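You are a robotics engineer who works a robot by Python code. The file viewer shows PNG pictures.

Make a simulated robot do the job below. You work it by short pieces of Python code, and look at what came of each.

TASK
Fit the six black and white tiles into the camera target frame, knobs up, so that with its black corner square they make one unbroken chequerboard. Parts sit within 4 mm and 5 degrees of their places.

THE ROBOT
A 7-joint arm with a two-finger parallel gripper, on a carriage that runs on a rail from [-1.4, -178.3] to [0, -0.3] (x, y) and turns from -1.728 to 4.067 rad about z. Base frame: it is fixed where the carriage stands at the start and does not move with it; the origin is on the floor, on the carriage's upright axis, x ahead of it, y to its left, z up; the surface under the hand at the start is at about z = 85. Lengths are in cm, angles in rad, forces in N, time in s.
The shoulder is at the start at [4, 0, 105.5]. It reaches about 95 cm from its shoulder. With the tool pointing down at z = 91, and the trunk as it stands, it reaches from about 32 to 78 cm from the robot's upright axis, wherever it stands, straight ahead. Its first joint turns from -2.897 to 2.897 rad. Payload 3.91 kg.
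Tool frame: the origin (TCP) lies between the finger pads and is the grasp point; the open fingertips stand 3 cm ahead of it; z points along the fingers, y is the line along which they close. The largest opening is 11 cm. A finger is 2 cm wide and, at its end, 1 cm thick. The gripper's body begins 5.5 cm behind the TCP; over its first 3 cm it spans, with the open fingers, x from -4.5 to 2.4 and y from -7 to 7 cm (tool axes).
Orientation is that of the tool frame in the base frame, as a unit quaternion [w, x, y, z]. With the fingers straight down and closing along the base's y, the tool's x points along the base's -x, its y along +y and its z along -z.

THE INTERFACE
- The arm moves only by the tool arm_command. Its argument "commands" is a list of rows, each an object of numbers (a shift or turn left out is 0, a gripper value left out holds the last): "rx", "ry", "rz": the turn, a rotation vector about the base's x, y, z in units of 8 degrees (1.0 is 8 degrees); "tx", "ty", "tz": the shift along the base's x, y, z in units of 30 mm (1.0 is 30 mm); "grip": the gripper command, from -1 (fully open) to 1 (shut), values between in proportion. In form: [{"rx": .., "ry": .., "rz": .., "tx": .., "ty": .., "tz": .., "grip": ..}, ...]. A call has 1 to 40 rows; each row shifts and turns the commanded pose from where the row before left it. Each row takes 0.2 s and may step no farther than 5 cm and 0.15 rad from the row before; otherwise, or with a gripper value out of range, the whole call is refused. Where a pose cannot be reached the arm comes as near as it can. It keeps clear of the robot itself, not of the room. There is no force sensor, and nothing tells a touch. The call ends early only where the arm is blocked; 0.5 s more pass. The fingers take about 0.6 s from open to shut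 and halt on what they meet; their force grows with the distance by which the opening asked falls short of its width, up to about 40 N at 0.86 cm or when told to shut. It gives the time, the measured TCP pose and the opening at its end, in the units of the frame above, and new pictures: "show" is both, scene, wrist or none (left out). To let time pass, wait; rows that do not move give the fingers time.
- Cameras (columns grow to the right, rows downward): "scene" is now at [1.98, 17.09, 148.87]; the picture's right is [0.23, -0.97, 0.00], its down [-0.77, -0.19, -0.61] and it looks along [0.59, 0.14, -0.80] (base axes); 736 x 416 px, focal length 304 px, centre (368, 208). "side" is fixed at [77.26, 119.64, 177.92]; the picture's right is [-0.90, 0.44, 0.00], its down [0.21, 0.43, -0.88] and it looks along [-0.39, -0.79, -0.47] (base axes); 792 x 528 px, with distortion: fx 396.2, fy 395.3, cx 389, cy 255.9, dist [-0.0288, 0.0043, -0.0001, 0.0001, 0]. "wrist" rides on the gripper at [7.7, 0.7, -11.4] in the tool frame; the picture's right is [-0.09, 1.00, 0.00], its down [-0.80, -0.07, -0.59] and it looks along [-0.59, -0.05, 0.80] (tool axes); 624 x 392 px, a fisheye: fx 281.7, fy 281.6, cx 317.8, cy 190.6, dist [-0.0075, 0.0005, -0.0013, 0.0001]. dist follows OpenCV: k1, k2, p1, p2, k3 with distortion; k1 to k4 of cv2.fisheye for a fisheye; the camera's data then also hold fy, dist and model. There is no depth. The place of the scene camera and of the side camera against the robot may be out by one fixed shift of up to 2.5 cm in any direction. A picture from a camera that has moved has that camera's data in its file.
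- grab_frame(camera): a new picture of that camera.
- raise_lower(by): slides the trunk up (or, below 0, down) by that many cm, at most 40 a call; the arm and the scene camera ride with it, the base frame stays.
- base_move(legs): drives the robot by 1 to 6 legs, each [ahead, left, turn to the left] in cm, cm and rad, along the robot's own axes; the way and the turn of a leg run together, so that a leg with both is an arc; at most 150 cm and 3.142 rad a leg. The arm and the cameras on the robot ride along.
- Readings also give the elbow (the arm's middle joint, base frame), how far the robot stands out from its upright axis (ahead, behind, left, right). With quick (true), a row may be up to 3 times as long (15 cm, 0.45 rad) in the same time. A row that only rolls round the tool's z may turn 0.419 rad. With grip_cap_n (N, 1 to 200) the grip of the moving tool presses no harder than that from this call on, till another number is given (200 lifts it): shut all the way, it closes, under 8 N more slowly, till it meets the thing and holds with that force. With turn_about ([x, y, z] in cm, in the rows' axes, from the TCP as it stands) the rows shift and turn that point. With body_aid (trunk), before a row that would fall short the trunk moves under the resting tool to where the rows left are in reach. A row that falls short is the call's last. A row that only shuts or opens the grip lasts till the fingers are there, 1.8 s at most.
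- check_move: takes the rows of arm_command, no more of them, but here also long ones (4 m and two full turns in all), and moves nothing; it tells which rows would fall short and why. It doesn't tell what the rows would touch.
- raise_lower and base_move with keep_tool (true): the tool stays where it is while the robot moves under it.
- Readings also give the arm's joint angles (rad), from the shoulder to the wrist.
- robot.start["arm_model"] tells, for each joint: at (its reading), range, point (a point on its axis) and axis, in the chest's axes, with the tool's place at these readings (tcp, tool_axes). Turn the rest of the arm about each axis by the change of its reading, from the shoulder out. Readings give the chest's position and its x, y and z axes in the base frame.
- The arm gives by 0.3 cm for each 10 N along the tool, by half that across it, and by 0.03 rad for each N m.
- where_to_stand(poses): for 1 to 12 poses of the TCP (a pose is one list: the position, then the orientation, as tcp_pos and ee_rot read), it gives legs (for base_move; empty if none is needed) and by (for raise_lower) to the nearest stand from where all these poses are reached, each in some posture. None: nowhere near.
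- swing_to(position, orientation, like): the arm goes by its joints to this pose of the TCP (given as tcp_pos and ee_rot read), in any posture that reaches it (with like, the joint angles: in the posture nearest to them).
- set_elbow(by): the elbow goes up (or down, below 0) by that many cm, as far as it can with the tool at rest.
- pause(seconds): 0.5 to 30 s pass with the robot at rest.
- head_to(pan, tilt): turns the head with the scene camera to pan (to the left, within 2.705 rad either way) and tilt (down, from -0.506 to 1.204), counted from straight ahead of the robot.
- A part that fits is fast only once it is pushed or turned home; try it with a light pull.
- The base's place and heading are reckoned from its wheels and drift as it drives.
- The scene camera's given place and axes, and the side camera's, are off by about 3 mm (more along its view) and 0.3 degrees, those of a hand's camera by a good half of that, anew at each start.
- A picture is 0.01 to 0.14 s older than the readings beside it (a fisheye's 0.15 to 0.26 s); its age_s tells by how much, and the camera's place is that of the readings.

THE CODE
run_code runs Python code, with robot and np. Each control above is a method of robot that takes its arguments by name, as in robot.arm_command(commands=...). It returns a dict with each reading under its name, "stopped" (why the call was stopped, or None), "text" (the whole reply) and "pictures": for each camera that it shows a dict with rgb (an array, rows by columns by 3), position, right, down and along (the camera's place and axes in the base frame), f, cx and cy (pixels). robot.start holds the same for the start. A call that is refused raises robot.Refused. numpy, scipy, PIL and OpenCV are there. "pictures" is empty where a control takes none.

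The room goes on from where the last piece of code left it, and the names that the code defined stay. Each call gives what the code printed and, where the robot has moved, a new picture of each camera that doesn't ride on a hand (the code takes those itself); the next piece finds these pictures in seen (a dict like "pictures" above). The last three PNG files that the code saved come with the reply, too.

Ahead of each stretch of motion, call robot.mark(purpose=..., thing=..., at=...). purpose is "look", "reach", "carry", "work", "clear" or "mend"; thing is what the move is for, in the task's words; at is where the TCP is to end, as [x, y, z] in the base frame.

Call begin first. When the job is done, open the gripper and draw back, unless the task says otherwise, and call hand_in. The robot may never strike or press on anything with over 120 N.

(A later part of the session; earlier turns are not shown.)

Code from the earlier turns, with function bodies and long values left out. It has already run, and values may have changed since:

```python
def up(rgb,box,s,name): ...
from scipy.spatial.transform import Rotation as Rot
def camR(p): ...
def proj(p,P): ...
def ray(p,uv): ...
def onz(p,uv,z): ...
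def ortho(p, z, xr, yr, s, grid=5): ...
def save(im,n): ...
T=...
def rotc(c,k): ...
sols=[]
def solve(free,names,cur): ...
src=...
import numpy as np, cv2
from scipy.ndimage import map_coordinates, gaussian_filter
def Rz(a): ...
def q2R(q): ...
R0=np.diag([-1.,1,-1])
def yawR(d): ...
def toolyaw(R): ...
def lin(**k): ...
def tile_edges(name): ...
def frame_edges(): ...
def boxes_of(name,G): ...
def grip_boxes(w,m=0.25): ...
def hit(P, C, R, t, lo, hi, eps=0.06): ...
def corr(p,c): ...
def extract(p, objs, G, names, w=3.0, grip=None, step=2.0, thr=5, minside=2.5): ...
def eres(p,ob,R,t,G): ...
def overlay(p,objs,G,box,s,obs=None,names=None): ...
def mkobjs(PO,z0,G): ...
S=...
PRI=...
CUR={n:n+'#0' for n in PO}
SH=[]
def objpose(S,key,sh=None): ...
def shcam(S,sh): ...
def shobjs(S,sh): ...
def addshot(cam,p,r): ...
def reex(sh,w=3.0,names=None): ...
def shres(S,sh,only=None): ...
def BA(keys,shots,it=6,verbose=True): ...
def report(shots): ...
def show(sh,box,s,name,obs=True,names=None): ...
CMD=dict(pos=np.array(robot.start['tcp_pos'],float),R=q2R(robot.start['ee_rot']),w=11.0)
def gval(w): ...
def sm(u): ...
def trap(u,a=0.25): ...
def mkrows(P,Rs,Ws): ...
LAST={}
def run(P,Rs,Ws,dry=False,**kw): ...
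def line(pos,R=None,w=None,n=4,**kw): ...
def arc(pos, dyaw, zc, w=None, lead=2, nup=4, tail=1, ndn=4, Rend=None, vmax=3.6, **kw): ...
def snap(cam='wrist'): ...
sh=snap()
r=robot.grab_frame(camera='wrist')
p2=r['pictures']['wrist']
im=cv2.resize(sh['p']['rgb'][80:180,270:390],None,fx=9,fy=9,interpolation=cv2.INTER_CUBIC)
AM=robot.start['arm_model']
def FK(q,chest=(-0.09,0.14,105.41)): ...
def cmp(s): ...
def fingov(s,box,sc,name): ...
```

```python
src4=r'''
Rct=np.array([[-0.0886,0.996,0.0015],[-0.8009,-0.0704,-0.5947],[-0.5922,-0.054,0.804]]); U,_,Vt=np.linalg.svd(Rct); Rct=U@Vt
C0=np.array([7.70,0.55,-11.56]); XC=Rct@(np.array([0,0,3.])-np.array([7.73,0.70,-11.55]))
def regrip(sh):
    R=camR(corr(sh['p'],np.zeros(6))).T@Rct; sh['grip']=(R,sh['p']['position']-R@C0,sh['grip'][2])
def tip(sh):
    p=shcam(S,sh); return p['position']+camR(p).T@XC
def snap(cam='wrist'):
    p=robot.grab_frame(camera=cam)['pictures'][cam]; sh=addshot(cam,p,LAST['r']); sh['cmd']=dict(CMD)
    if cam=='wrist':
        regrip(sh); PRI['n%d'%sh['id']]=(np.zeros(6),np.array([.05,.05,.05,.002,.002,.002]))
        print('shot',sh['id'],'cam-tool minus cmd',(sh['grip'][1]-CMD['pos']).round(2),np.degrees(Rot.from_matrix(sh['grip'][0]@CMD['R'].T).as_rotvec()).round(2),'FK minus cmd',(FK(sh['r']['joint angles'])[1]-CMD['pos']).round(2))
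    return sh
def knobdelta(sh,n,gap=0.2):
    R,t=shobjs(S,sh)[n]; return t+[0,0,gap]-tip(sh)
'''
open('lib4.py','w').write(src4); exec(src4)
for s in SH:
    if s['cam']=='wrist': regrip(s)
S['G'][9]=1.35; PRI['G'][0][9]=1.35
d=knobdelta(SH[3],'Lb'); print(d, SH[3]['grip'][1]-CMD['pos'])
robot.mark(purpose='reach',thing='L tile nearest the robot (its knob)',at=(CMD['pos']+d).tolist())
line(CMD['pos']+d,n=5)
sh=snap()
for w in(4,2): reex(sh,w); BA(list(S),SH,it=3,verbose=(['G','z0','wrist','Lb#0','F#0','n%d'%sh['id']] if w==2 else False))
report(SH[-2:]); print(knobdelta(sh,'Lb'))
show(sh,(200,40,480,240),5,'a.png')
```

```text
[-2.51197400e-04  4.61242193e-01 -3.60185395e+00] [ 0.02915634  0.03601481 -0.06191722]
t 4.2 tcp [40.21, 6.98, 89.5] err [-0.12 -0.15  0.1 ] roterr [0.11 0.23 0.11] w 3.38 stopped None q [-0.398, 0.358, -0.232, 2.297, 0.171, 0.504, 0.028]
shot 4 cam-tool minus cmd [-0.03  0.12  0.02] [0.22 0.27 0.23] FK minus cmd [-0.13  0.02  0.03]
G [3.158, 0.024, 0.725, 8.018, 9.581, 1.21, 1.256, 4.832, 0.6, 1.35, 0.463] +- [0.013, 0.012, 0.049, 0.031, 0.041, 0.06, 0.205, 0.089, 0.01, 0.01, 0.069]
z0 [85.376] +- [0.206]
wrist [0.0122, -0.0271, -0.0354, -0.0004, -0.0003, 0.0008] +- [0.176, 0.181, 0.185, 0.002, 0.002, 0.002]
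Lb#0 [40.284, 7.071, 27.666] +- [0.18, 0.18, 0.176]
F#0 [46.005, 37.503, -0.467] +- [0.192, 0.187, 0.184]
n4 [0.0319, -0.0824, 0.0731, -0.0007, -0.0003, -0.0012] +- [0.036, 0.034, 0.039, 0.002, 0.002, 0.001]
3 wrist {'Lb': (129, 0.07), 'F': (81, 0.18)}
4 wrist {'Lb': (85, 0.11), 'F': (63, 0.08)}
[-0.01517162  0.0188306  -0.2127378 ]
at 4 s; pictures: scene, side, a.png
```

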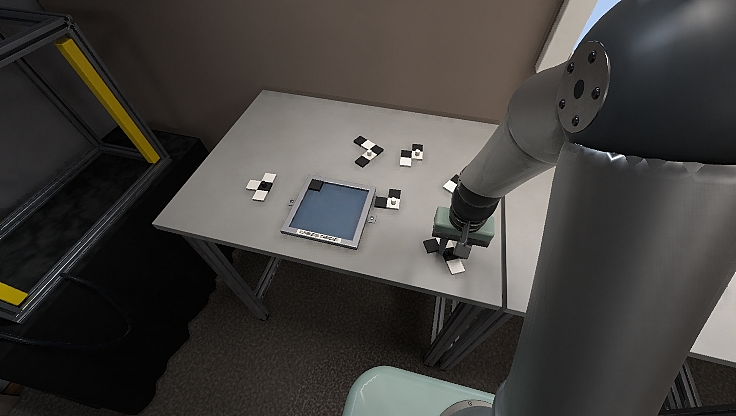

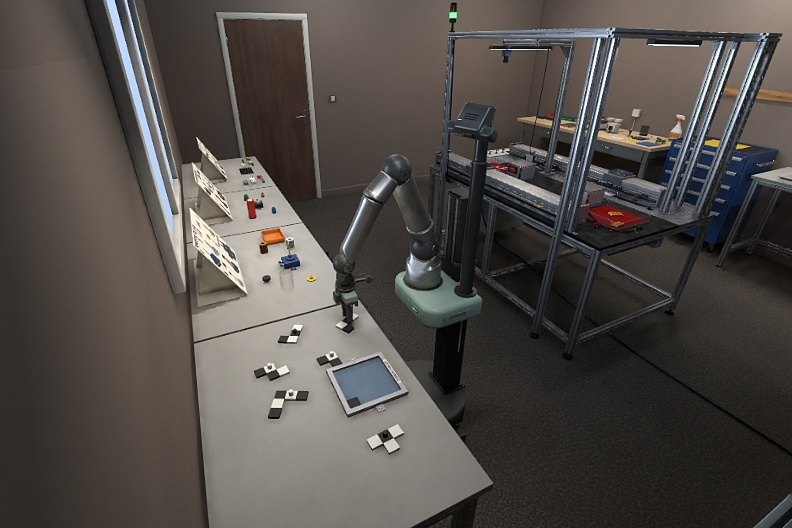

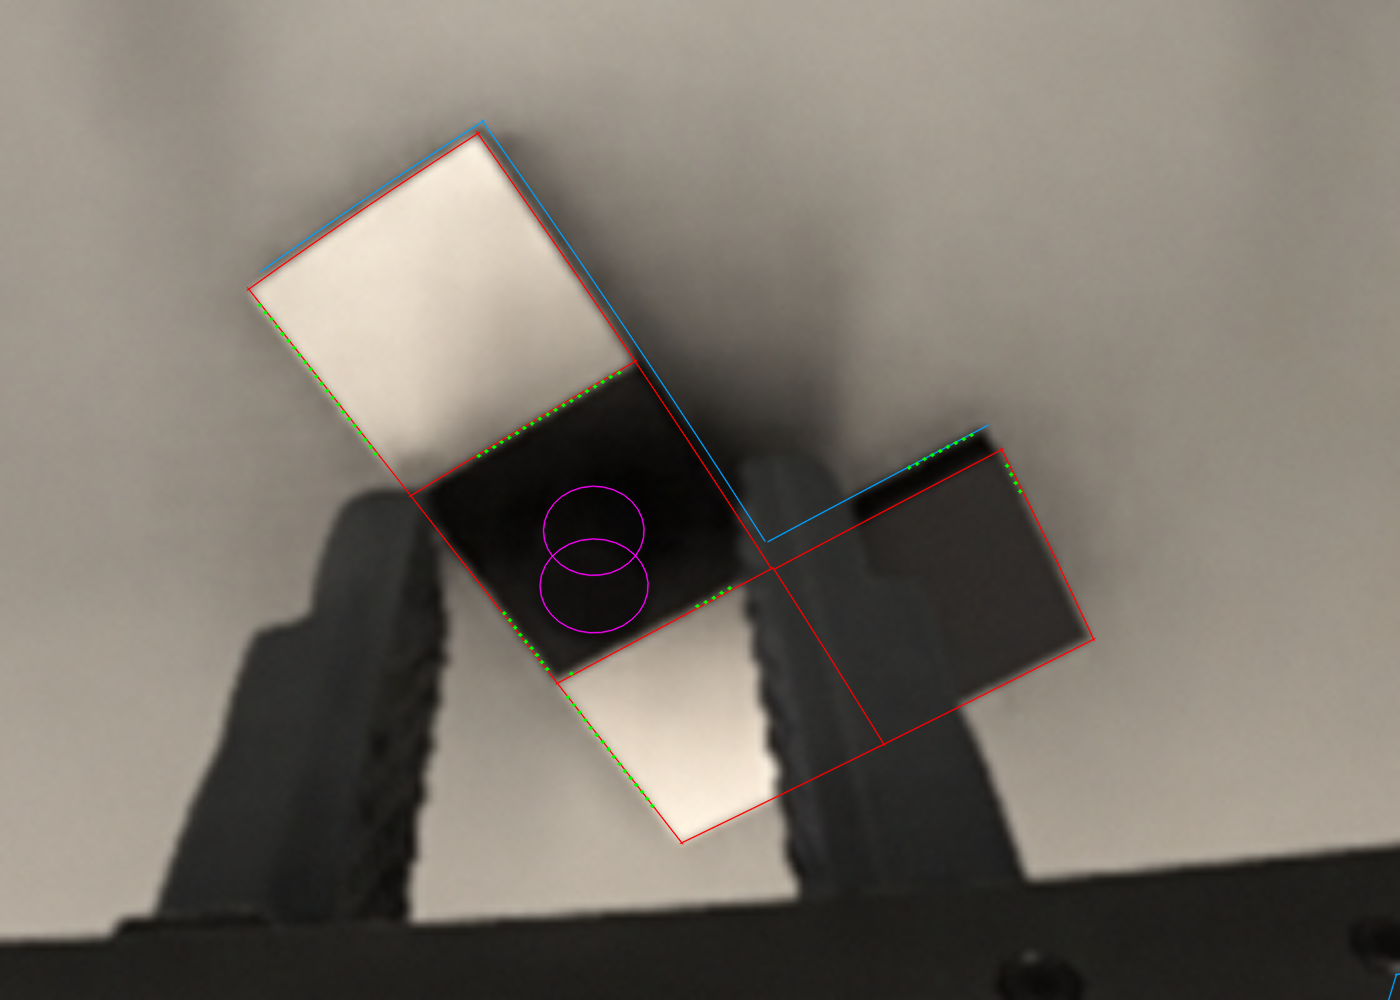

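```python
qc=dict(SH[0]['p']); qc['position']=np.array([7.73,0.70,-11.55]); qc['right'],qc['down'],qc['along']=Rct
def crop(s,box,sc):
    x0,y0,x1,y1=box; im=cv2.resize(s['p']['rgb'][y0:y1,x0:x1],None,fx=sc,fy=sc,interpolation=cv2.INTER_CUBIC); return (255*(im/255.)**0.6).astype(np.uint8)
# silhouette of the finger's inner side: sub-pixel column per row
def sil(s,rows,c0,sg):
    g=gaussian_filter(s['p']['rgb'].astype(float).mean(2),0.6); out=[]
    for r_,c in zip(rows,c0):
        c=int(c); pr=g[r_,c-7:c+8]; d=np.diff(pr)*sg; i=d.argmax(); sl=slice(max(i-2,0),i+3); w_=np.clip(d[sl],0,None)
        out.append((c-7+0.5+(w_*np.arange(len(d))[sl]).sum()/w_.sum(),r_,d[i]))
    return np.array(out)
def model_sil(w,sg,rows):
    pts=np.array([[x,sg*w/2,3] for x in np.linspace(1,-1,10)]+[[-1,sg*w/2,z] for z in np.linspace(2.8,-5,30)]); uv=proj(qc,pts)
    return np.interp(rows,uv[:,1],uv[:,0])
for s in (SH[0],SH[3],SH[4]):
    for sg in(-1,1):
        rows=np.arange(146 if sg<0 else 140,205,4); w=s['grip'][2]; m=model_sil(w+0.35,sg,rows); o=sil(s,rows,m,-sg)
        d=ray(qc,o[:,:2]); 
        # on the plane z=3 for the tip edge, x=-1 for the far edge
        t=np.minimum((3-qc['position'][2])/d[:,2],(-1-qc['position'][0])/d[:,0]); Pp=qc['position']+d*t[:,None]
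        print(s['id'],sg,np.where(o[:,2]>10,(Pp[:,1]*sg-w/2).round(2),np.nan))
save(np.hstack([crop(SH[0],(170,125,250,205),8),crop(SH[4],(235,125,315,205),8)]),'a.png')
```

```text
0 -1 [0.24 0.23 0.24 0.24 0.24 0.25 0.25 0.24 0.29 0.28 0.29 0.21 0.26  nan
 0.29]
0 1 [0.17 0.18 0.18 0.17 0.19 0.18 0.19 0.19 0.19 0.18 0.18 0.2  0.19 0.19
 0.2  0.2  0.2 ]
3 -1 [0.13 0.13 0.15 0.13 0.14 0.15 0.14 0.16 0.14 0.15 0.15 0.13 0.17 0.13
 0.16]
3 1 [0.06 0.08 0.05 0.08 0.07 0.07 0.08 0.07 0.08 0.07 0.06 0.09 0.05 0.1
 0.07 0.07 0.1 ]
4 -1 [ nan 0.12 0.12 0.13 0.13 0.15 0.15 0.16 0.14 0.14 0.15 0.13 0.16 0.11
 0.16]
4 1 [ nan  nan  nan  nan  nan 0.05 0.08 0.07 0.08 0.08 0.06 0.09 0.05 0.11
 0.07 0.05 0.1 ]
at 4 s; pictures: a.png
```

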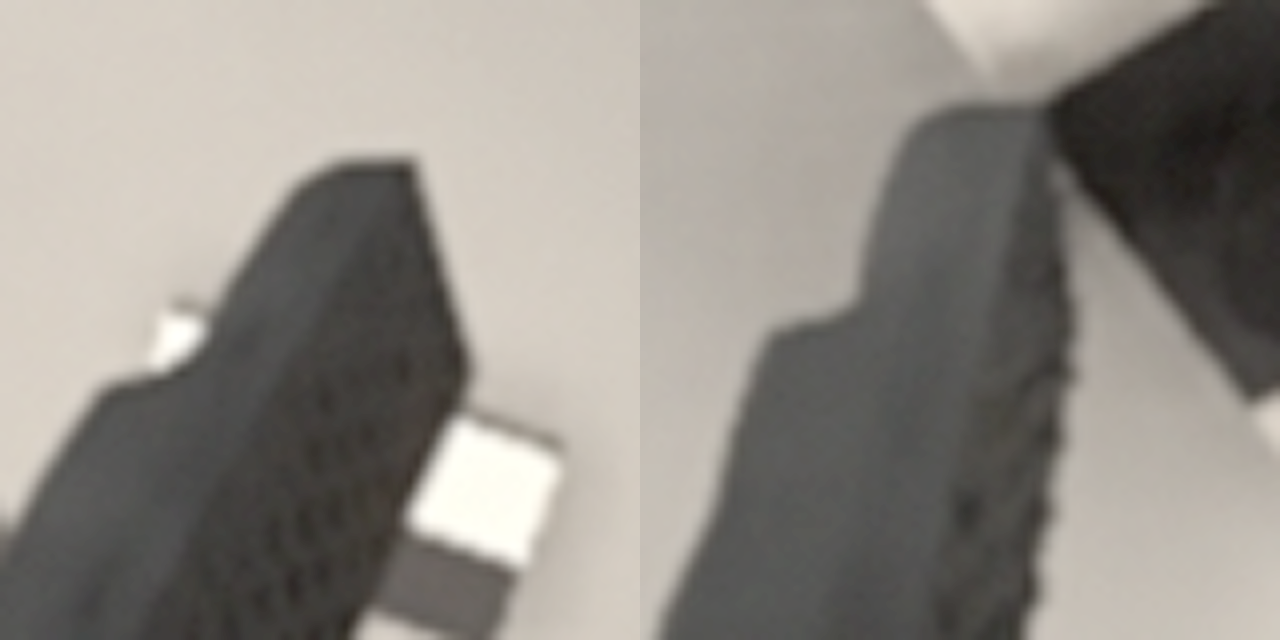

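```python
XC=Rct@(np.array([0,-0.032,3.])-np.array([7.73,0.70,-11.55]))/1.026
Ctrue=np.array([0,0,3.])-Rct.T@XC; print(Ctrue)
PRI['wrist']=(np.r_[Rct@(Ctrue-C0),0,0,0],np.array([.1,.1,.1,.004,.004,.004]))
for s in SH:
    if s['cam']=='wrist': PRI['n%d'%s['id']]=(np.zeros(6),np.array([.08,.08,.08,.002,.002,.002]))
BA(list(S),SH,it=4,verbose=['G','z0','wrist','Lb#0','F#0'])
d=knobdelta(SH[4],'Lb',0.27); print(d)
assert -0.65<d[2]<-0.3
line(CMD['pos']+d,n=2)
r=run([CMD['pos']],[CMD['R']],[0.0],grip_cap_n=30)
sh=snap()
def grabbed(sh,n):
    # the tile is now a part of the hand
    R,t=shobjs(S,sh)[n]; k=n+'#h%d'%sh['id']; Rg=sh['grip'][0]@R0.T; l=Rg.T@(t-sh['grip'][1]); M=Rg.T@R
    S[k]=np.array([l[0],l[1],np.degrees(np.arctan2(M[1,0],M[0,0])),l[2],0,0]); PRI[k]=(S[k].copy(),np.array([.5,.5,10,.3,.015,.015]))
    CUR[n]=k; sh['keys'][n]=k; return k
k=grabbed(sh,'Lb'); print(S[k])
for w in(6,3,2): reex(sh,w); BA([k,'n%d'%sh['id']],[sh],it=3,verbose=(w==2))
report([sh]); show(sh,(200,40,480,240),5,'a.png')
```

```text
[  7.53411306   0.71345029 -11.18128655]
G [3.162, 0.023, 0.722, 8.012, 9.577, 1.208, 1.258, 4.824, 0.6, 1.35, 0.461] +- [0.015, 0.012, 0.048, 0.035, 0.046, 0.06, 0.205, 0.089, 0.01, 0.01, 0.069]
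z0 [84.981] +- [0.145]
wrist [0.1796, -0.105, 0.3755, -0.0002, 0.0005, 0.0013] +- [0.097, 0.097, 0.098, 0.002, 0.002, 0.002]
Lb#0 [40.49, 7.185, 27.68] +- [0.118, 0.116, 0.18]
F#0 [46.206, 37.63, -0.459] +- [0.141, 0.139, 0.192]
[ 0.19682344  0.03091596 -0.54864898]
t 4.9 tcp [40.36, 7.11, 89.02] err [-0.16 -0.05  0.17] roterr [0.11 0.23 0.23] w 3.38 stopped None q [-0.394, 0.375, -0.227, 2.292, 0.178, 0.496, 0.023]
t 6.3 tcp [40.36, 7.11, 89.04] err [-0.16 -0.05  0.19] roterr [0.11 0.23 0.23] w 1.18 stopped None q [-0.394, 0.374, -0.227, 2.292, 0.178, 0.494, 0.023]
shot 5 cam-tool minus cmd [-0.02  0.13  0.14] [0.24 0.28 0.15] FK minus cmd [-0.14  0.07  0.09]
[ 1.09076968e-03 -1.25686810e-01  2.75342202e+01 -3.28708055e+00
  0.00000000e+00  0.00000000e+00]
Lb#h5 [0.018, 0.006, 27.38, -3.233, -0.001, -0.001] +- [0.028, 0.008, 0.249, 0.046, 0.007, 0.01]
n5 [0.0076, -0.0533, -0.0731, -0.0027, 0.0002, -0.0007] +- [0.045, 0.041, 0.038, 0.001, 0.002, 0.002]
5 wrist {'Lb': (101, 0.06), 'F': (59, 0.09)}
at 6 s; pictures: scene, side, a.png
```

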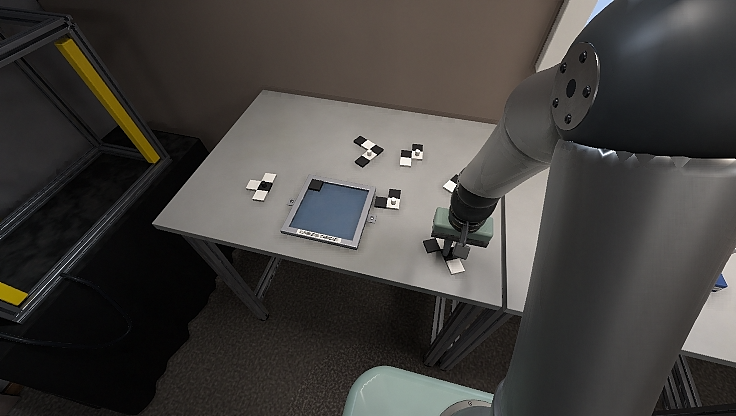

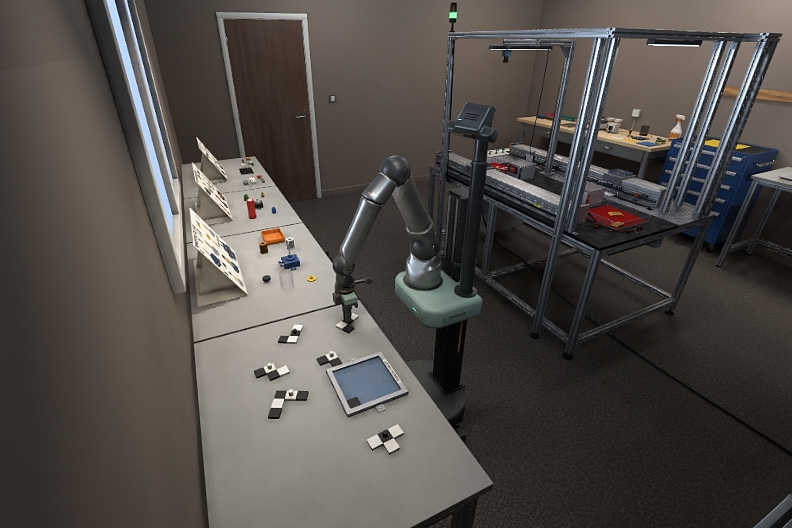

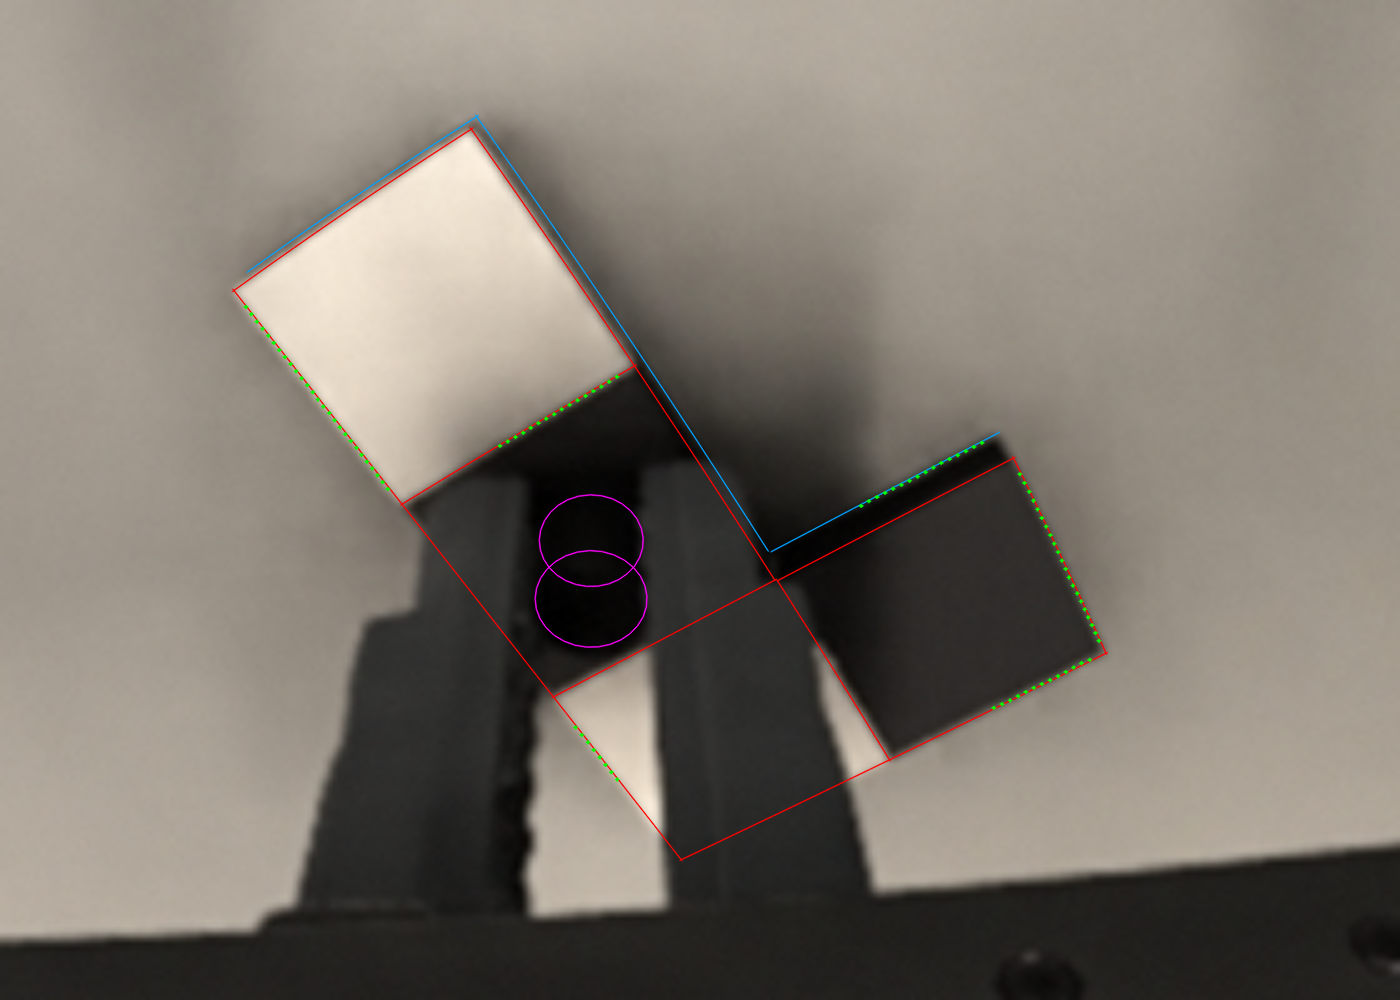

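```python
SOL=sols[0]; ADJ={n:np.zeros(2) for n in T}
def target(n):
    i,j,k=SOL[n]; R,t=objpose(S,'F#0'); G=S['G']
    return t+R@np.array([i*G[0]+ADJ[n][0],j*G[0]+ADJ[n][1],G[10]+G[2]]), S['F#0'][2]+90*k
def wrap(a): return (a+180)%360-180
def inframe(sh,n):
    o=shobjs(S,sh); R,t=o[n]; Rf,tf=o['F']; M=Rf.T@R; l=Rf.T@(t-tf); i,j,k=SOL[n]; G=S['G']
    return np.r_[l-[i*G[0],j*G[0],G[10]+G[2]],wrap(np.degrees(np.arctan2(M[1,0],M[0,0]))-90*k),np.degrees(M[:2,2])]
def carry(sh,n,turn,hov=1.25,zc=93.3):
    R,t=shobjs(S,sh)[n]; tt,ty=target(n); y=np.degrees(np.arctan2(R[1,0],R[0,0])); dy=turn+wrap(ty-y-turn)
    l=t-CMD['pos']; off=np.array([*(shobjs(S,sh)[n][1]-tip(sh))[:2],0])
    # knob = cmd + bias + off (off turns with the hand)
    pos=tt+[0,0,hov]-(l-off)-Rz(np.radians(dy))@off
    print('to',pos,'turn',dy); return pos,dy
pos,dy=carry(SH[5],'Lb',62)
robot.mark(purpose='carry',thing='L tile into the camera target frame',at=(pos-[0,0,1.25]).tolist())
arc(pos,dy,93.3,lead=2,nup=5,tail=2,ndn=5)
sh=snap(); k=grabbed(sh,'Lb')
for w in(6,3): reex(sh,w); BA([k,'n%d'%sh['id']],[sh],it=3,verbose=False)
for w in(2,): reex(sh,w); BA(list(S),SH,it=4,verbose=['G','z0','wrist','b_wrist','F#0',k,'Lb#h5','n%d'%sh['id']])
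report([sh]); print(inframe(sh,'Lb').round(3)); show(sh,(100,0,560,260),3,'a.png')
```

```text
to [49.43053252 40.65519534 90.57968296] turn 62.05430808561647
t 10.0 tcp [49.3, 40.7, 90.62] err [-0.13  0.04  0.04] roterr [0.2  0.12 0.21] w 1.18 stopped None q [-0.693, 0.792, 0.056, 1.415, -0.045, 0.935, -0.328]
shot 6 cam-tool minus cmd [-0.11  0.01 -0.  ] [0.18 0.31 0.31] FK minus cmd [-0.11  0.11  0.03]
G [3.179, 0.029, 0.746, 8.036, 9.502, 1.253, 1.375, 4.879, 0.6, 1.35, 0.447] +- [0.011, 0.007, 0.022, 0.024, 0.031, 0.037, 0.197, 0.078, 0.01, 0.01, 0.038]
z0 [84.835] +- [0.108]
wrist [0.2326, -0.0734, 0.3907, -0.0018, 0.0017, 0.0017] +- [0.069, 0.078, 0.082, 0.002, 0.002, 0.002]
b_wrist [0.222] +- [0.032]
F#0 [46.281, 37.758, -0.382] +- [0.078, 0.075, 0.143]
Lb#h5 [0.06, 0.034, 27.346, -3.289, -0.004, 0.001] +- [0.08, 0.076, 0.289, 0.107, 0.007, 0.011]
n6 [-0.0166, 0.0017, 0.1333, -0.0006, 0.0011, 0.0008] +- [0.047, 0.047, 0.038, 0.002, 0.001, 0.001]
Lb#h6 [0.051, 0.035, 27.345, -3.262, -0.009, -0.0] +- [0.08, 0.076, 0.291, 0.107, 0.008, 0.01]
6 wrist {'V': (127, 0.12), 'S': (25, 0.17), 'Lb': (90, 0.08), 'v': (19, 0.39), 'F': (302, 0.24)}
[-0.2   -0.183  1.423  0.143 -0.087  0.088]
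at 10 s; pictures: scene, side, a.png
```

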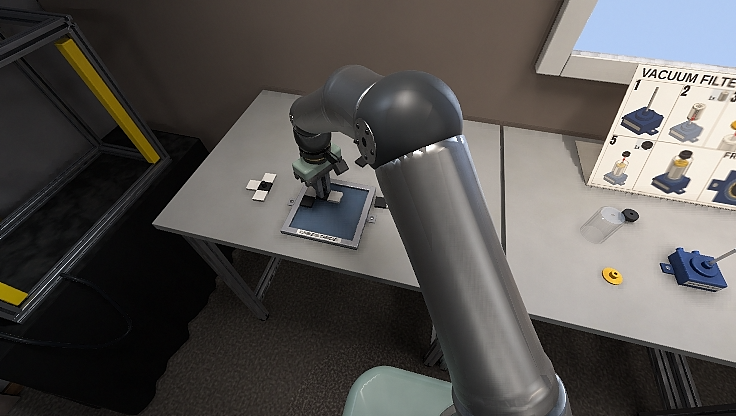

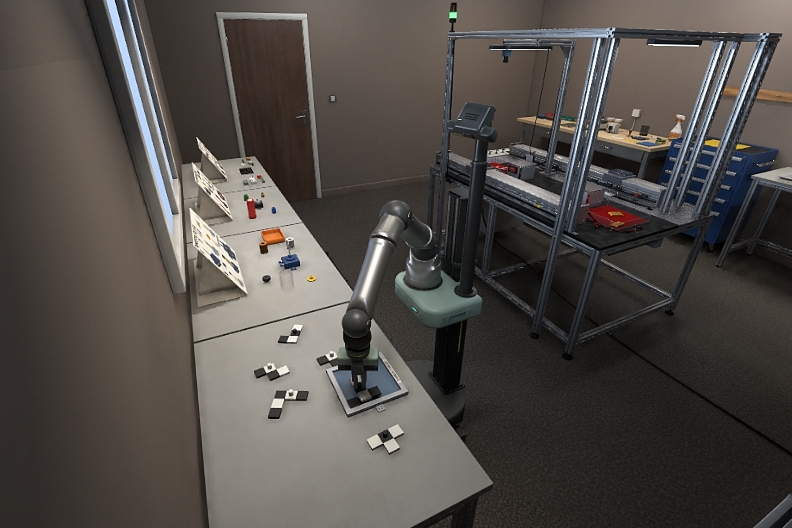

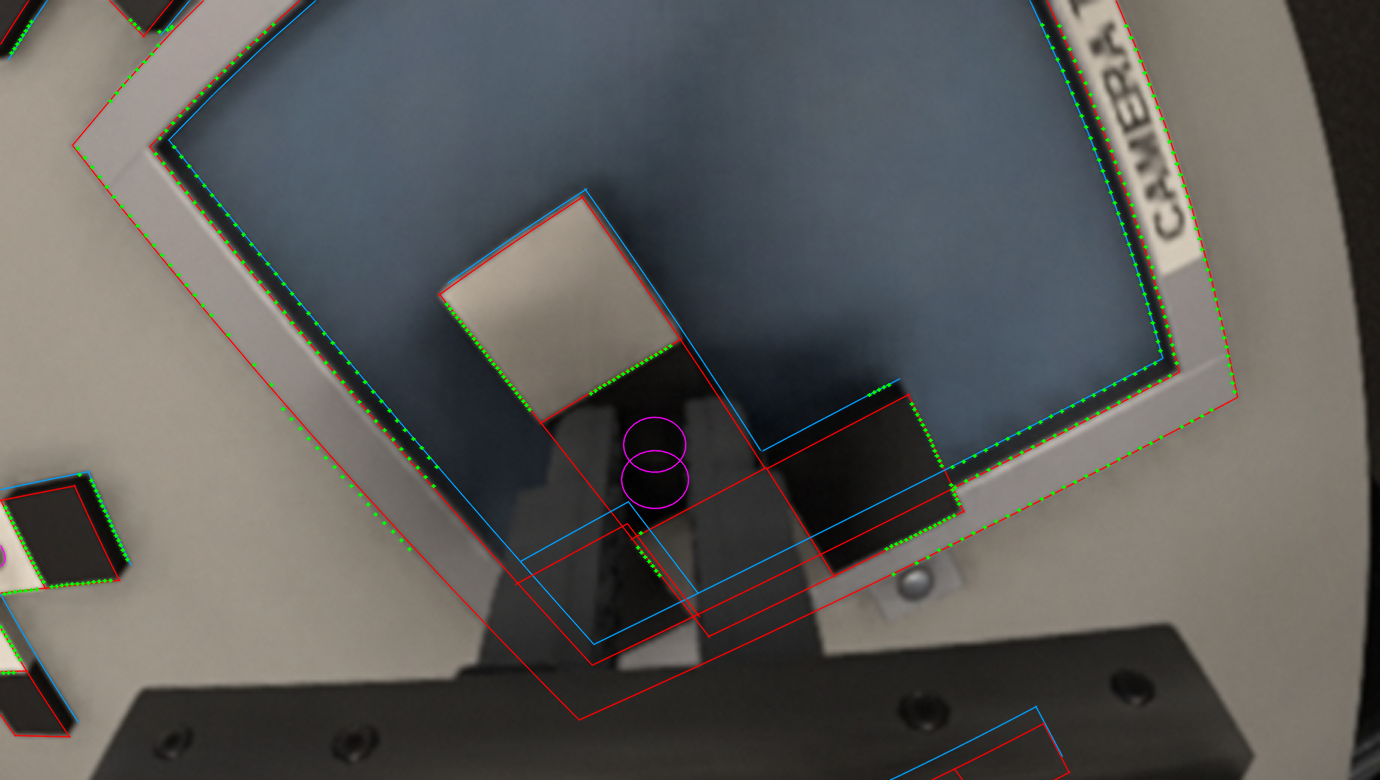

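```python
save(np.hstack([crop(sh,(120,10,220,130),7),crop(sh,(400,70,500,190),7)]),'a.png')
p=shcam(S,sh); im=ortho(p,S['z0'][0]+S['G'][5],(35,58),(26,50),45,grid=0); save((255*(im/255.)**0.7).astype(np.uint8),'b.png')
res=shres(S,sh)['F']; ob=sh['obs']['F']; L=ob['M']@S['G']
import collections
dd=collections.defaultdict(list)
for r_,t_,l in zip(res,ob['tag'],L):
    side=('x+' if l[0]>0 else 'x-') if abs(l[0])>abs(l[1]) else ('y+' if l[1]>0 else 'y-'); dd[(side,)+t_].append(r_)
for k_,v in sorted(dd.items()): print(k_,len(v),np.mean(v).round(2),np.std(v).round(2))
```

```text
('x+', 'bot', 'fi', True) 34 -0.01 0.1
('x+', 'top', 'fi', True) 35 0.06 0.15
('x+', 'top', 'fo', False) 37 -0.09 0.33
('x-', 'bot', 'fi', True) 32 -0.16 0.09
('x-', 'top', 'fi', True) 33 0.43 0.26
('x-', 'top', 'fo', False) 36 0.13 0.03
('y+', 'bot', 'fi', True) 20 0.06 0.07
('y+', 'top', 'fi', True) 21 -0.1 0.11
('y+', 'top', 'fo', False) 28 0.07 0.06
('y-', 'top', 'fi', True) 16 -0.1 0.11
('y-', 'top', 'fo', False) 10 -0.09 0.29
at 10 s; pictures: a.png, b.png
```

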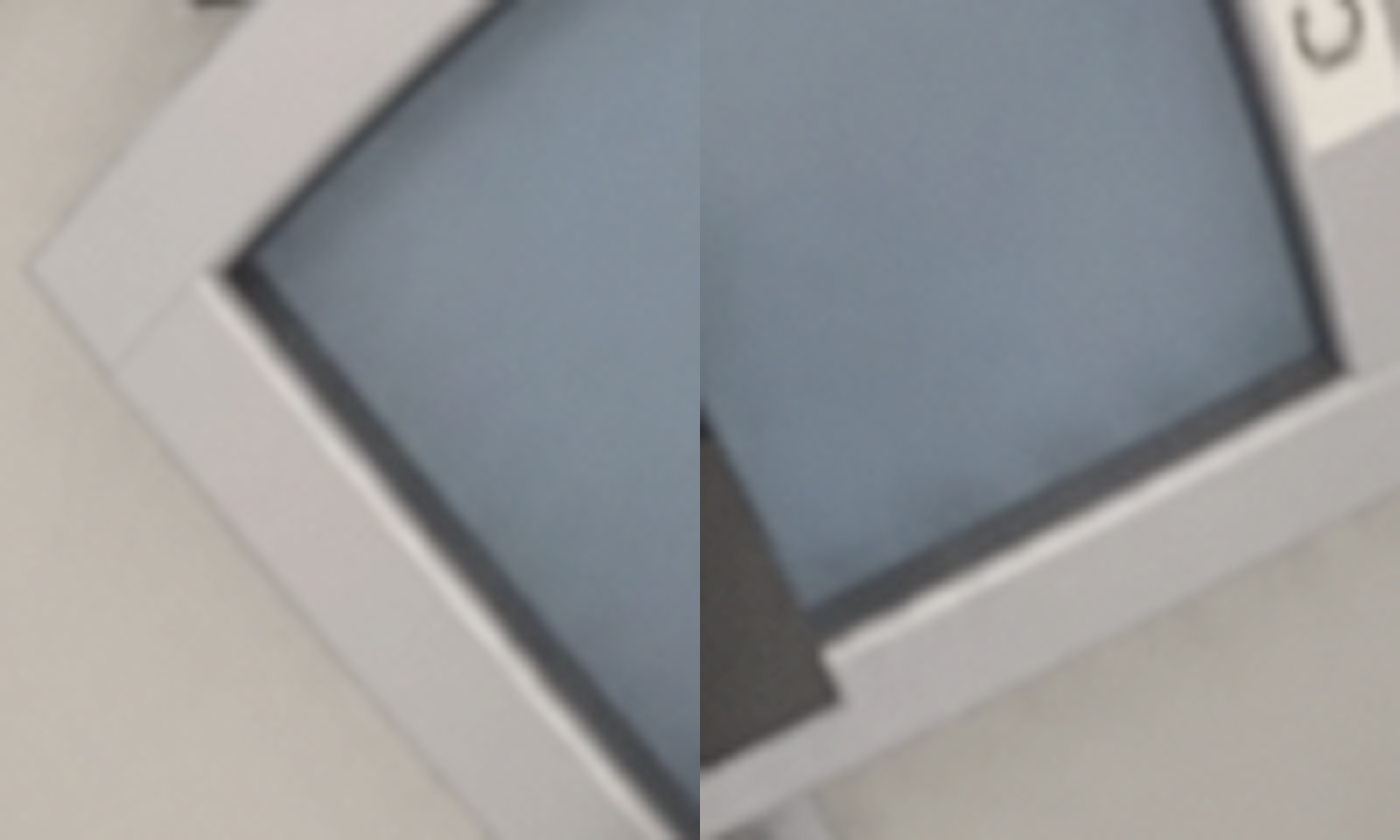

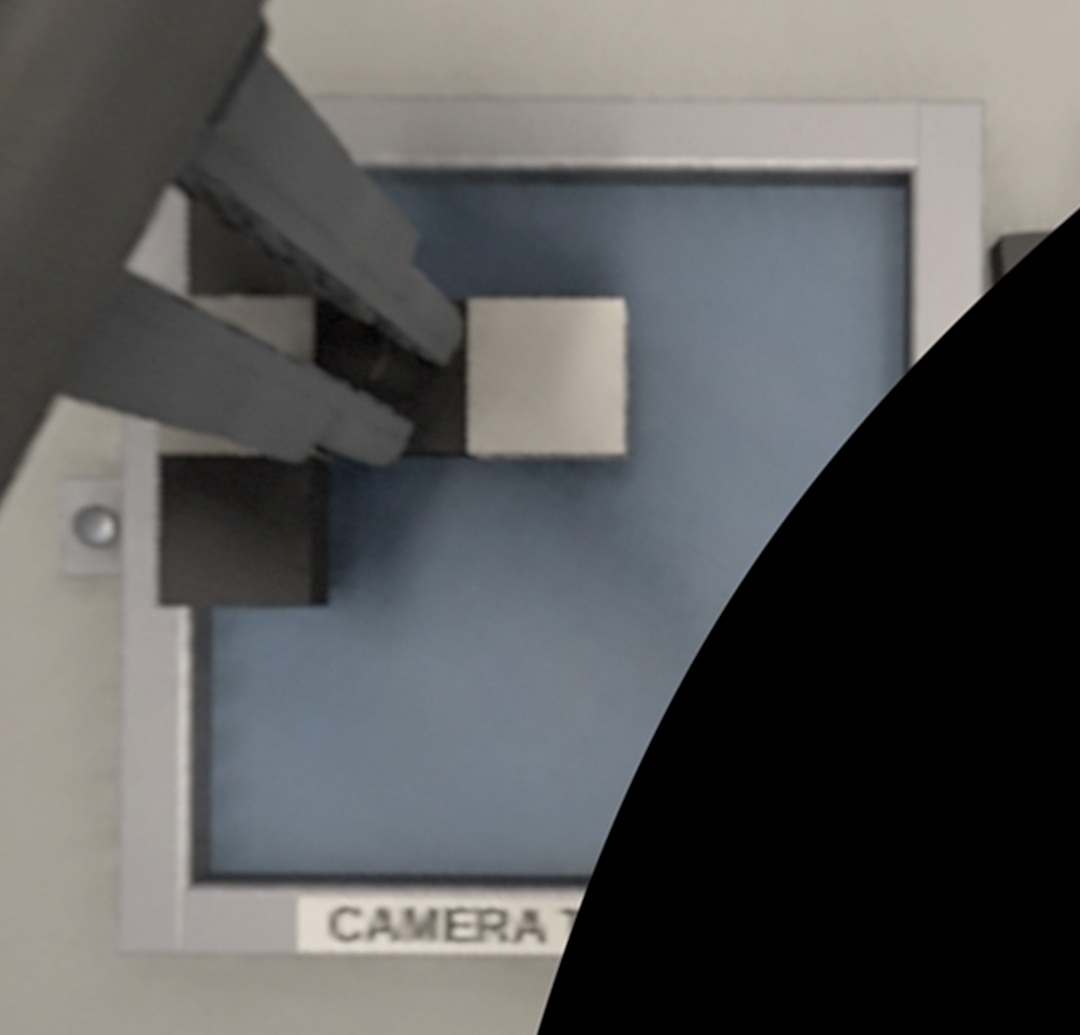

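```python
s1=src
s1=s1.replace("'hk','fl']","'hk','fl','bv']")
s1=s1.replace("""            E.append((pts[0],pts[1],'top',sg*np.array([d[0],d[1],0.]),nm,d))
""","""            nn=sg*np.array([d[0],d[1],0.])
            if nm=='fo': E.append((pts[0],pts[1],'top',nn,nm,d))
            else:
                dz=np.stack([lin(),lin(),lin(bv=-1)]); dxy=np.stack([lin(bv=d[0]),lin(bv=d[1]),lin()])
                E.append((pts[0]+dz,pts[1]+dz,'top',nn,nm,'lo')); E.append((pts[0]+dxy,pts[1]+dxy,'top',nn,nm,'hi'))
""")
s1=s1.replace("""            front=((C-P)@nw>0)
""","""            front=((C-P)@nw>0)
            if cell in('lo','hi'): ok&=(((C-P)@(nw+R[:,2])>0)==(cell=='lo'))
""")
s1=s1.replace("a,b,h=g['fi'],g['fo'],g['fh']","a,b,h=g['fi'],g['fo'],g['fh']-g['bv']")
s1=s1.replace("""                gr=np.gradient(pr,0.25)
""","""                gr=np.gradient(pr,0.25); ga=GAM[p.get('model')]; gl=np.gradient((np.clip(pr,0,None)/255)**ga,0.25)*np.sign(gr)
""")
s1=s1.replace("wt=np.clip(gr[sl]-0.4*gs[i],0,None); d=(wt*o[sl]).sum()/wt.sum()",
"""gl=gl*np.sign(gr); i=sl.start+np.convolve(gl,np.ones(5)/5,'same')[sl].argmax(); sl=slice(max(i-7,0),i+8); wt=np.clip(gl[sl]-0.4*gl[i],0,None); d=(wt*o[sl]).sum()/(wt.sum()+1e-12)""")
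s1=s1.replace("gray=gaussian_filter(rgb.mean(2),0.5)","ga=GAM[p.get('model')]; gray=255*gaussian_filter((rgb.mean(2)/255)**ga,0.5)**(1/ga)")
exec(s1)
if len(S['G'])==11:
    S['G']=np.r_[S['G'],0.2]; PRI['G']=(np.r_[PRI['G'][0],0.2],np.r_[PRI['G'][1],0.1])
for ga in(1.0,1.6,2.2):
    GAM={'fisheye':ga,'radial':ga,None:ga}
    for s in SH: reex(s,2)
    BA(list(S),SH,it=3,verbose=['G','z0','b_wrist','b_scene','b_side'])
    print(ga,[round(float(np.median(abs(np.concatenate(list(shres(S,s).values()))))),3) for s in SH]); print(inframe(sh,'Lb').round(3))
```

```text
G [3.179, 0.029, 0.746, 8.034, 9.515, 1.221, 1.364, 4.877, 0.6, 1.35, 0.462, -0.053] +- [0.011, 0.007, 0.022, 0.024, 0.031, 0.041, 0.197, 0.077, 0.01, 0.01, 0.038, 0.026]
z0 [84.824] +- [0.108]
b_wrist [0.229] +- [0.031]
b_scene [0.071] +- [0.055]
b_side [0.036] +- [0.064]
1.0 [0.086, 0.077, 0.073, 0.076, 0.086, 0.062, 0.085]
[-0.2   -0.181  1.42   0.157 -0.097  0.075]
G [3.185, 0.031, 0.774, 8.03, 9.503, 1.248, 1.329, 4.824, 0.6, 1.35, 0.496, -0.064] +- [0.011, 0.006, 0.021, 0.024, 0.031, 0.041, 0.197, 0.078, 0.01, 0.01, 0.039, 0.026]
z0 [84.807] +- [0.108]
b_wrist [0.054] +- [0.03]
b_scene [0.019] +- [0.055]
b_side [-0.035] +- [0.064]
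1.6 [0.074, 0.076, 0.08, 0.053, 0.08, 0.059, 0.083]
[-0.202 -0.171  1.349  0.197  0.047 -0.033]
G [3.189, 0.032, 0.79, 8.03, 9.494, 1.266, 1.296, 4.786, 0.6, 1.35, 0.51, -0.066] +- [0.011, 0.007, 0.021, 0.024, 0.031, 0.041, 0.198, 0.079, 0.01, 0.01, 0.039, 0.026]
z0 [84.797] +- [0.108]
b_wrist [-0.093] +- [0.03]
b_scene [-0.019] +- [0.055]
b_side [-0.098] +- [0.064]
2.2 [0.061, 0.077, 0.081, 0.064, 0.087, 0.062, 0.083]
[-0.205 -0.162  1.303  0.244  0.201 -0.088]
at 10 s; pictures: none, as the robot has not moved
```

```python
GAM={'fisheye':1.9,'radial':1.5,None:1.8}
S['G'][11]=0; PRI['G'][0][11]=0; PRI['G'][1][11]=0.003
def handpose(sh,n):
    R,t=shobjs(S,sh)[n]; d=S['n%d'%sh['id']]; Rn=Rot.from_rotvec(d[3:]).as_matrix()
    Rg=Rn@sh['grip'][0]@R0.T; l=Rg.T@(t-sh['grip'][1]-d[:3]); M=Rg.T@R; y=np.arctan2(M[1,0],M[0,0]); rv=Rot.from_matrix(M@Rz(-y)).as_rotvec()
    return np.array([l[0],l[1],np.degrees(y),l[2],rv[0],rv[1]])
# shot 5: tile still flat on the table
S['Lb#1']=S['Lb#0'].copy(); SH[5]['keys']['Lb']='Lb#1'; S.pop('Lb#h5'); PRI.pop('Lb#h5')
for it in range(2):
    for s in SH: reex(s,2)
    BA(list(S),SH,it=3,verbose=['G','z0','b_wrist','wrist','Lb#h6','Lb#1','F#0'] if it else False)
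    hp=handpose(SH[5],'Lb'); PRI['Lb#h6']=(hp,np.array([.1,.1,2,.03,.004,.004]))
print(hp.round(3)); print(inframe(sh,'Lb').round(3)); report(SH[3:])
# did the tile move in the hand? use the edge points of shot 5 with the pose of shot 6
R,t=shobjs(S,sh)['Lb']; rr=eres(shcam(S,sh),SH[5]['obs']['Lb'],R,t,S['G']); print(rr.round(2))
for s in SH[3:]:
    d=S['n%d'%s['id']]; c=s.get('cmd')
    if c: print(s['id'],'est tool - cmd',(s['grip'][1]+d[:3]-c['pos']).round(3),(np.degrees(Rot.from_matrix(s['grip'][0]@c['R'].T).as_rotvec()+d[3:])).round(2))
```

```text
G [3.188, 0.032, 0.78, 8.038, 9.48, 1.3, 1.325, 4.815, 0.6, 1.35, 0.481, -0.001] +- [0.009, 0.006, 0.021, 0.022, 0.028, 0.035, 0.196, 0.077, 0.01, 0.01, 0.037, 0.003]
z0 [84.805] +- [0.058]
wrist [0.234, -0.0629, 0.3939, -0.0021, 0.0021, 0.0019] +- [0.057, 0.058, 0.052, 0.002, 0.002, 0.002]
b_wrist [-0.023] +- [0.029]
F#0 [46.297, 37.75, -0.437] +- [0.067, 0.066, 0.134]
Lb#h6 [0.084, 0.02, 27.509, -3.322, -0.002, -0.005] +- [0.061, 0.06, 0.189, 0.029, 0.004, 0.004]
Lb#1 [40.577, 7.272, 27.574] +- [0.077, 0.073, 0.172]
[ 8.300e-02  1.700e-02  2.746e+01 -3.322e+00 -2.000e-03 -5.000e-03]
[-0.198 -0.157  1.321  0.336  0.102 -0.315]
3 wrist {'Lb': (140, 0.07), 'F': (82, 0.26)}
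4 wrist {'Lb': (102, 0.1), 'F': (60, 0.24)}
5 wrist {'Lb': (100, 0.07), 'F': (56, 0.24)}
6 wrist {'V': (134, 0.08), 'S': (26, 0.15), 'Lb': (85, 0.09), 'v': (18, 0.58), 'F': (309, 0.42)}
[ 0.3   0.18  0.06 -0.    0.1   0.12  0.14  0.05  0.1   0.07  0.05  0.04
  0.02 -0.02  0.    0.03  0.13  0.07  0.    0.04  0.08  0.03  0.01  0.02
  0.06  0.02  0.02  0.06  0.08 -0.02 -0.05  0.07  0.02 -0.06 -0.04  0.02
  0.04 -0.01 -0.03 -0.03 -0.05 -0.09 -0.14 -0.07 -0.04 -0.09 -0.07 -0.05
 -0.05 -0.06 -0.1  -0.16 -0.07 -0.03  0.01 -0.04 -0.1  -0.08 -0.01  0.09
  0.12 -0.04  0.09  0.1   0.1   0.15  0.11  0.07  0.05  0.13  0.24  0.17
  0.08  0.02 -0.01 -0.07 -0.08 -0.04  0.03  0.   -0.08 -0.1   0.02  0.05
  0.13  0.14  0.15  0.14  0.04 -0.04  0.03  0.05  0.09  0.08  0.07  0.02
  0.02  0.01 -0.02  0.09]
4 est tool - cmd [-0.028  0.043  0.085] [0.19 0.24 0.16]
5 est tool - cmd [-0.011  0.087  0.058] [0.09 0.29 0.11]
6 est tool - cmd [-0.122  0.012  0.13 ] [0.13 0.34 0.34]
at 10 s; pictures: none, as the robot has not moved
```

```python
def sideres(sh):
    res=shres(S,sh)['F']; ob=sh['obs']['F']; L=ob['M']@S['G']; dd=collections.defaultdict(list)
    for r_,t_,l in zip(res,ob['tag'],L):
        side=('x+' if l[0]>0 else 'x-') if abs(l[0])>abs(l[1]) else ('y+' if l[1]>0 else 'y-'); dd[(side,)+t_].append(r_)
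    for k_,v in sorted(dd.items()): print(sh['id'],k_,len(v),np.mean(v).round(2),np.std(v).round(2))
sideres(sh); sideres(SH[5]); sideres(SH[0])
def plot(curves,W=1300,H=300,xr=(6.8,10.2),marks=()):
    im=np.full((H,W,3),255,np.uint8); X=lambda x:((np.asarray(x)-xr[0])/(xr[1]-xr[0])*W)
    for x in np.arange(np.ceil(xr[0]*5)/5,xr[1],0.2): cv2.line(im,(int(X(x)),0),(int(X(x)),H),(225,225,225),1); cv2.putText(im,'%.1f'%x,(int(X(x))-10,H-3),0,0.4,(0,0,0),1)
    for m in marks: cv2.line(im,(int(X(m)),0),(int(X(m)),H),(255,0,0),1)
    for x,y in curves: cv2.polylines(im,[np.stack([X(x),H-y*H/230],1).astype(np.int32)],False,(0,0,200),1,cv2.LINE_AA)
    return im
p=shcam(S,sh); Rf,tf=objpose(S,'F#0'); g=p['rgb'].astype(float).mean(2); ims=[]; G=S['G']; Cl=Rf.T@(p['position']-tf); print(Cl)
for d,(a,b) in [((1,0),(-7,-3)),((0,1),(-7,-4)),((-1,0),(5,7)),((0,-1),(5,7))]:
    u=np.linspace(6.8,10.2,300); e=np.abs(np.array(d)[::-1]); pr=0
    for s_ in np.linspace(a,b,30):
        P=np.c_[u[:,None]*np.array(d)+s_*e,np.full(300,G[5])]@Rf.T+tf; uv=proj(p,P); pr=pr+map_coordinates(g,[uv[:,1],uv[:,0]],order=3)/30
    c=Cl[:2]@d; ub=c+(G[3]-c)*(Cl[2]-G[5])/(Cl[2]-G[10])
    ims.append(plot([(u,pr)],H=230,marks=(G[3],G[4],ub)))
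save(np.vstack(ims),'a.png')
```

```text
6 ('x+', 'bot', 'fi', True) 33 -0.02 0.1
6 ('x+', 'top', 'fi', True) 35 0.04 0.16
6 ('x+', 'top', 'fo', False) 38 -0.11 0.32
6 ('x-', 'bot', 'fi', True) 32 -0.14 0.08
6 ('x-', 'top', 'fi', True) 33 1.07 0.54
6 ('x-', 'top', 'fo', False) 36 0.1 0.03
6 ('y+', 'bot', 'fi', True) 20 0.13 0.06
6 ('y+', 'top', 'fi', True) 21 -0.14 0.12
6 ('y+', 'top', 'fo', False) 30 0.05 0.05
6 ('y-', 'top', 'fi', True) 16 -0.01 0.09
6 ('y-', 'top', 'fo', False) 15 0.04 0.09
5 ('x+', 'bot', 'fi', True) 6 0.14 0.06
5 ('x+', 'top', 'fi', True) 5 -0.41 0.05
5 ('y-', 'top', 'fi', False) 22 -0.15 0.08
5 ('y-', 'top', 'fo', True) 23 -0.27 0.01
0 ('x+', 'top', 'fo', False) 15 0.12 0.06
0 ('x-', 'top', 'fi', False) 28 0.15 0.17
0 ('y+', 'top', 'fo', False) 27 -0.02 0.08
0 ('y-', 'top', 'fi', False) 26 0.09 0.08
[-1.04777613 -3.4038252  17.12184385]
at 10 s; pictures: a.png
```

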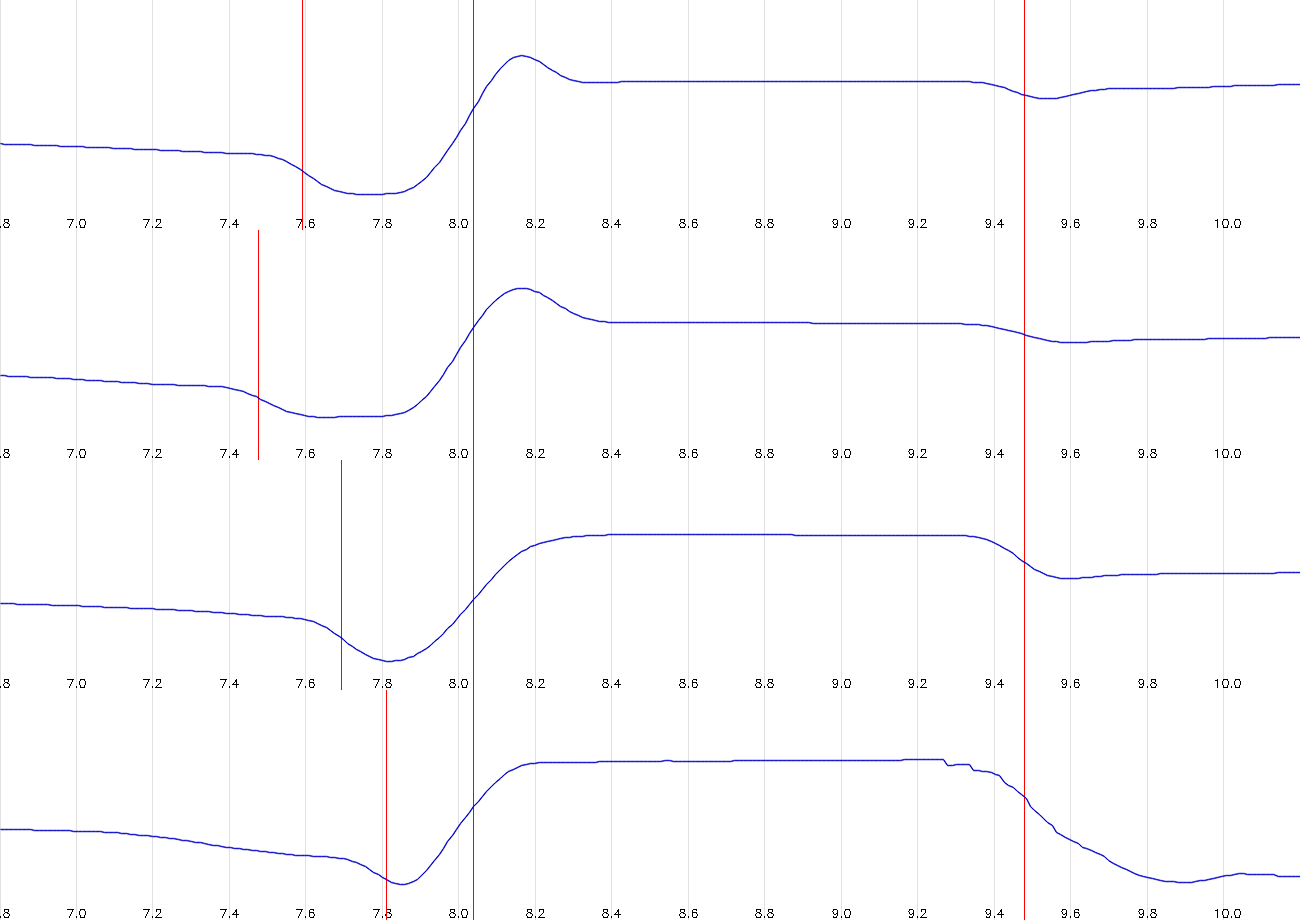

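```python
def moveinframe(sh,n,want,nrow=3,dy=True,**kw):
    # want: (dx,dy,dz,dyaw) of the tile from its nominal seat, frame axes
    e=inframe(sh,n); Rf,_=objpose(S,'F#0'); d=Rf@(np.array(want[:3])-e[:3]); a=want[3]-e[3]
    print('move',d.round(3),round(a,2))
    return line(CMD['pos']+d,Rz(np.radians(a))@CMD['R'],n=nrow,**kw)
def look(n=None,full=False,ws=(4,2),v=False):
    sh=snap(); ks=['n%d'%sh['id']]
    if n: 
        k0=CUR[n]; k=n+'#h%d'%sh['id']; S[k]=S[k0].copy(); PRI[k]=(S[k0].copy(),np.array([.1,.1,2,.03,.004,.004])); CUR[n]=k; sh['keys'][n]=k; ks.append(k)
    for w in ws: reex(sh,w); BA(ks,[sh],it=3,verbose=False)
    if full: BA(list(S),SH,it=2,verbose=['G'] if v else False)
    report([sh])
    if n: print('hand',S[k].round(3),'was',S[k0].round(3)); print('in frame',inframe(sh,n).round(3))
    return sh
_reex=reex
def reex(sh,w=3.0,names=None):
    _reex(sh,w,names)
    if 'F' in sh['obs']:
        ob=sh['obs']['F']; ob['wt']=np.array([0.5 if t[1]=='fo' else 0.4 if (t[1]=='fi' and t[0]=='top' and t[2]) else 1. for t in ob['tag']])
moveinframe(sh,'Lb',(-0.04,-0.01,0.97,0.03))
sh=look('Lb')
show(sh,(100,0,560,260),3,'a.png')
```

```text
move [ 0.16   0.146 -0.351] -0.31
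t 10.9 tcp [49.5, 40.89, 90.44] err [-0.09  0.09  0.21] roterr [0.1  0.06 0.  ] w 1.18 stopped None q [-0.696, 0.803, 0.054, 1.403, -0.044, 0.937, -0.318]
shot 7 cam-tool minus cmd [-0.24  0.04  0.11] [0.08 0.29 0.08] FK minus cmd [-0.14  0.19  0.08]
7 wrist {'V': (138, 0.09), 'S': (24, 0.18), 'Lb': (87, 0.14), 'v': (15, 0.36), 'F': (304, 0.25)}
hand [ 8.2000e-02  2.1000e-02  2.7477e+01 -3.3190e+00 -3.0000e-03 -5.0000e-03] was [ 8.4000e-02  2.0000e-02  2.7509e+01 -3.3220e+00 -2.0000e-03 -5.0000e-03]
in frame [-0.059 -0.101  0.991  0.006  0.059 -0.239]
at 11 s; pictures: scene, side, a.png
```

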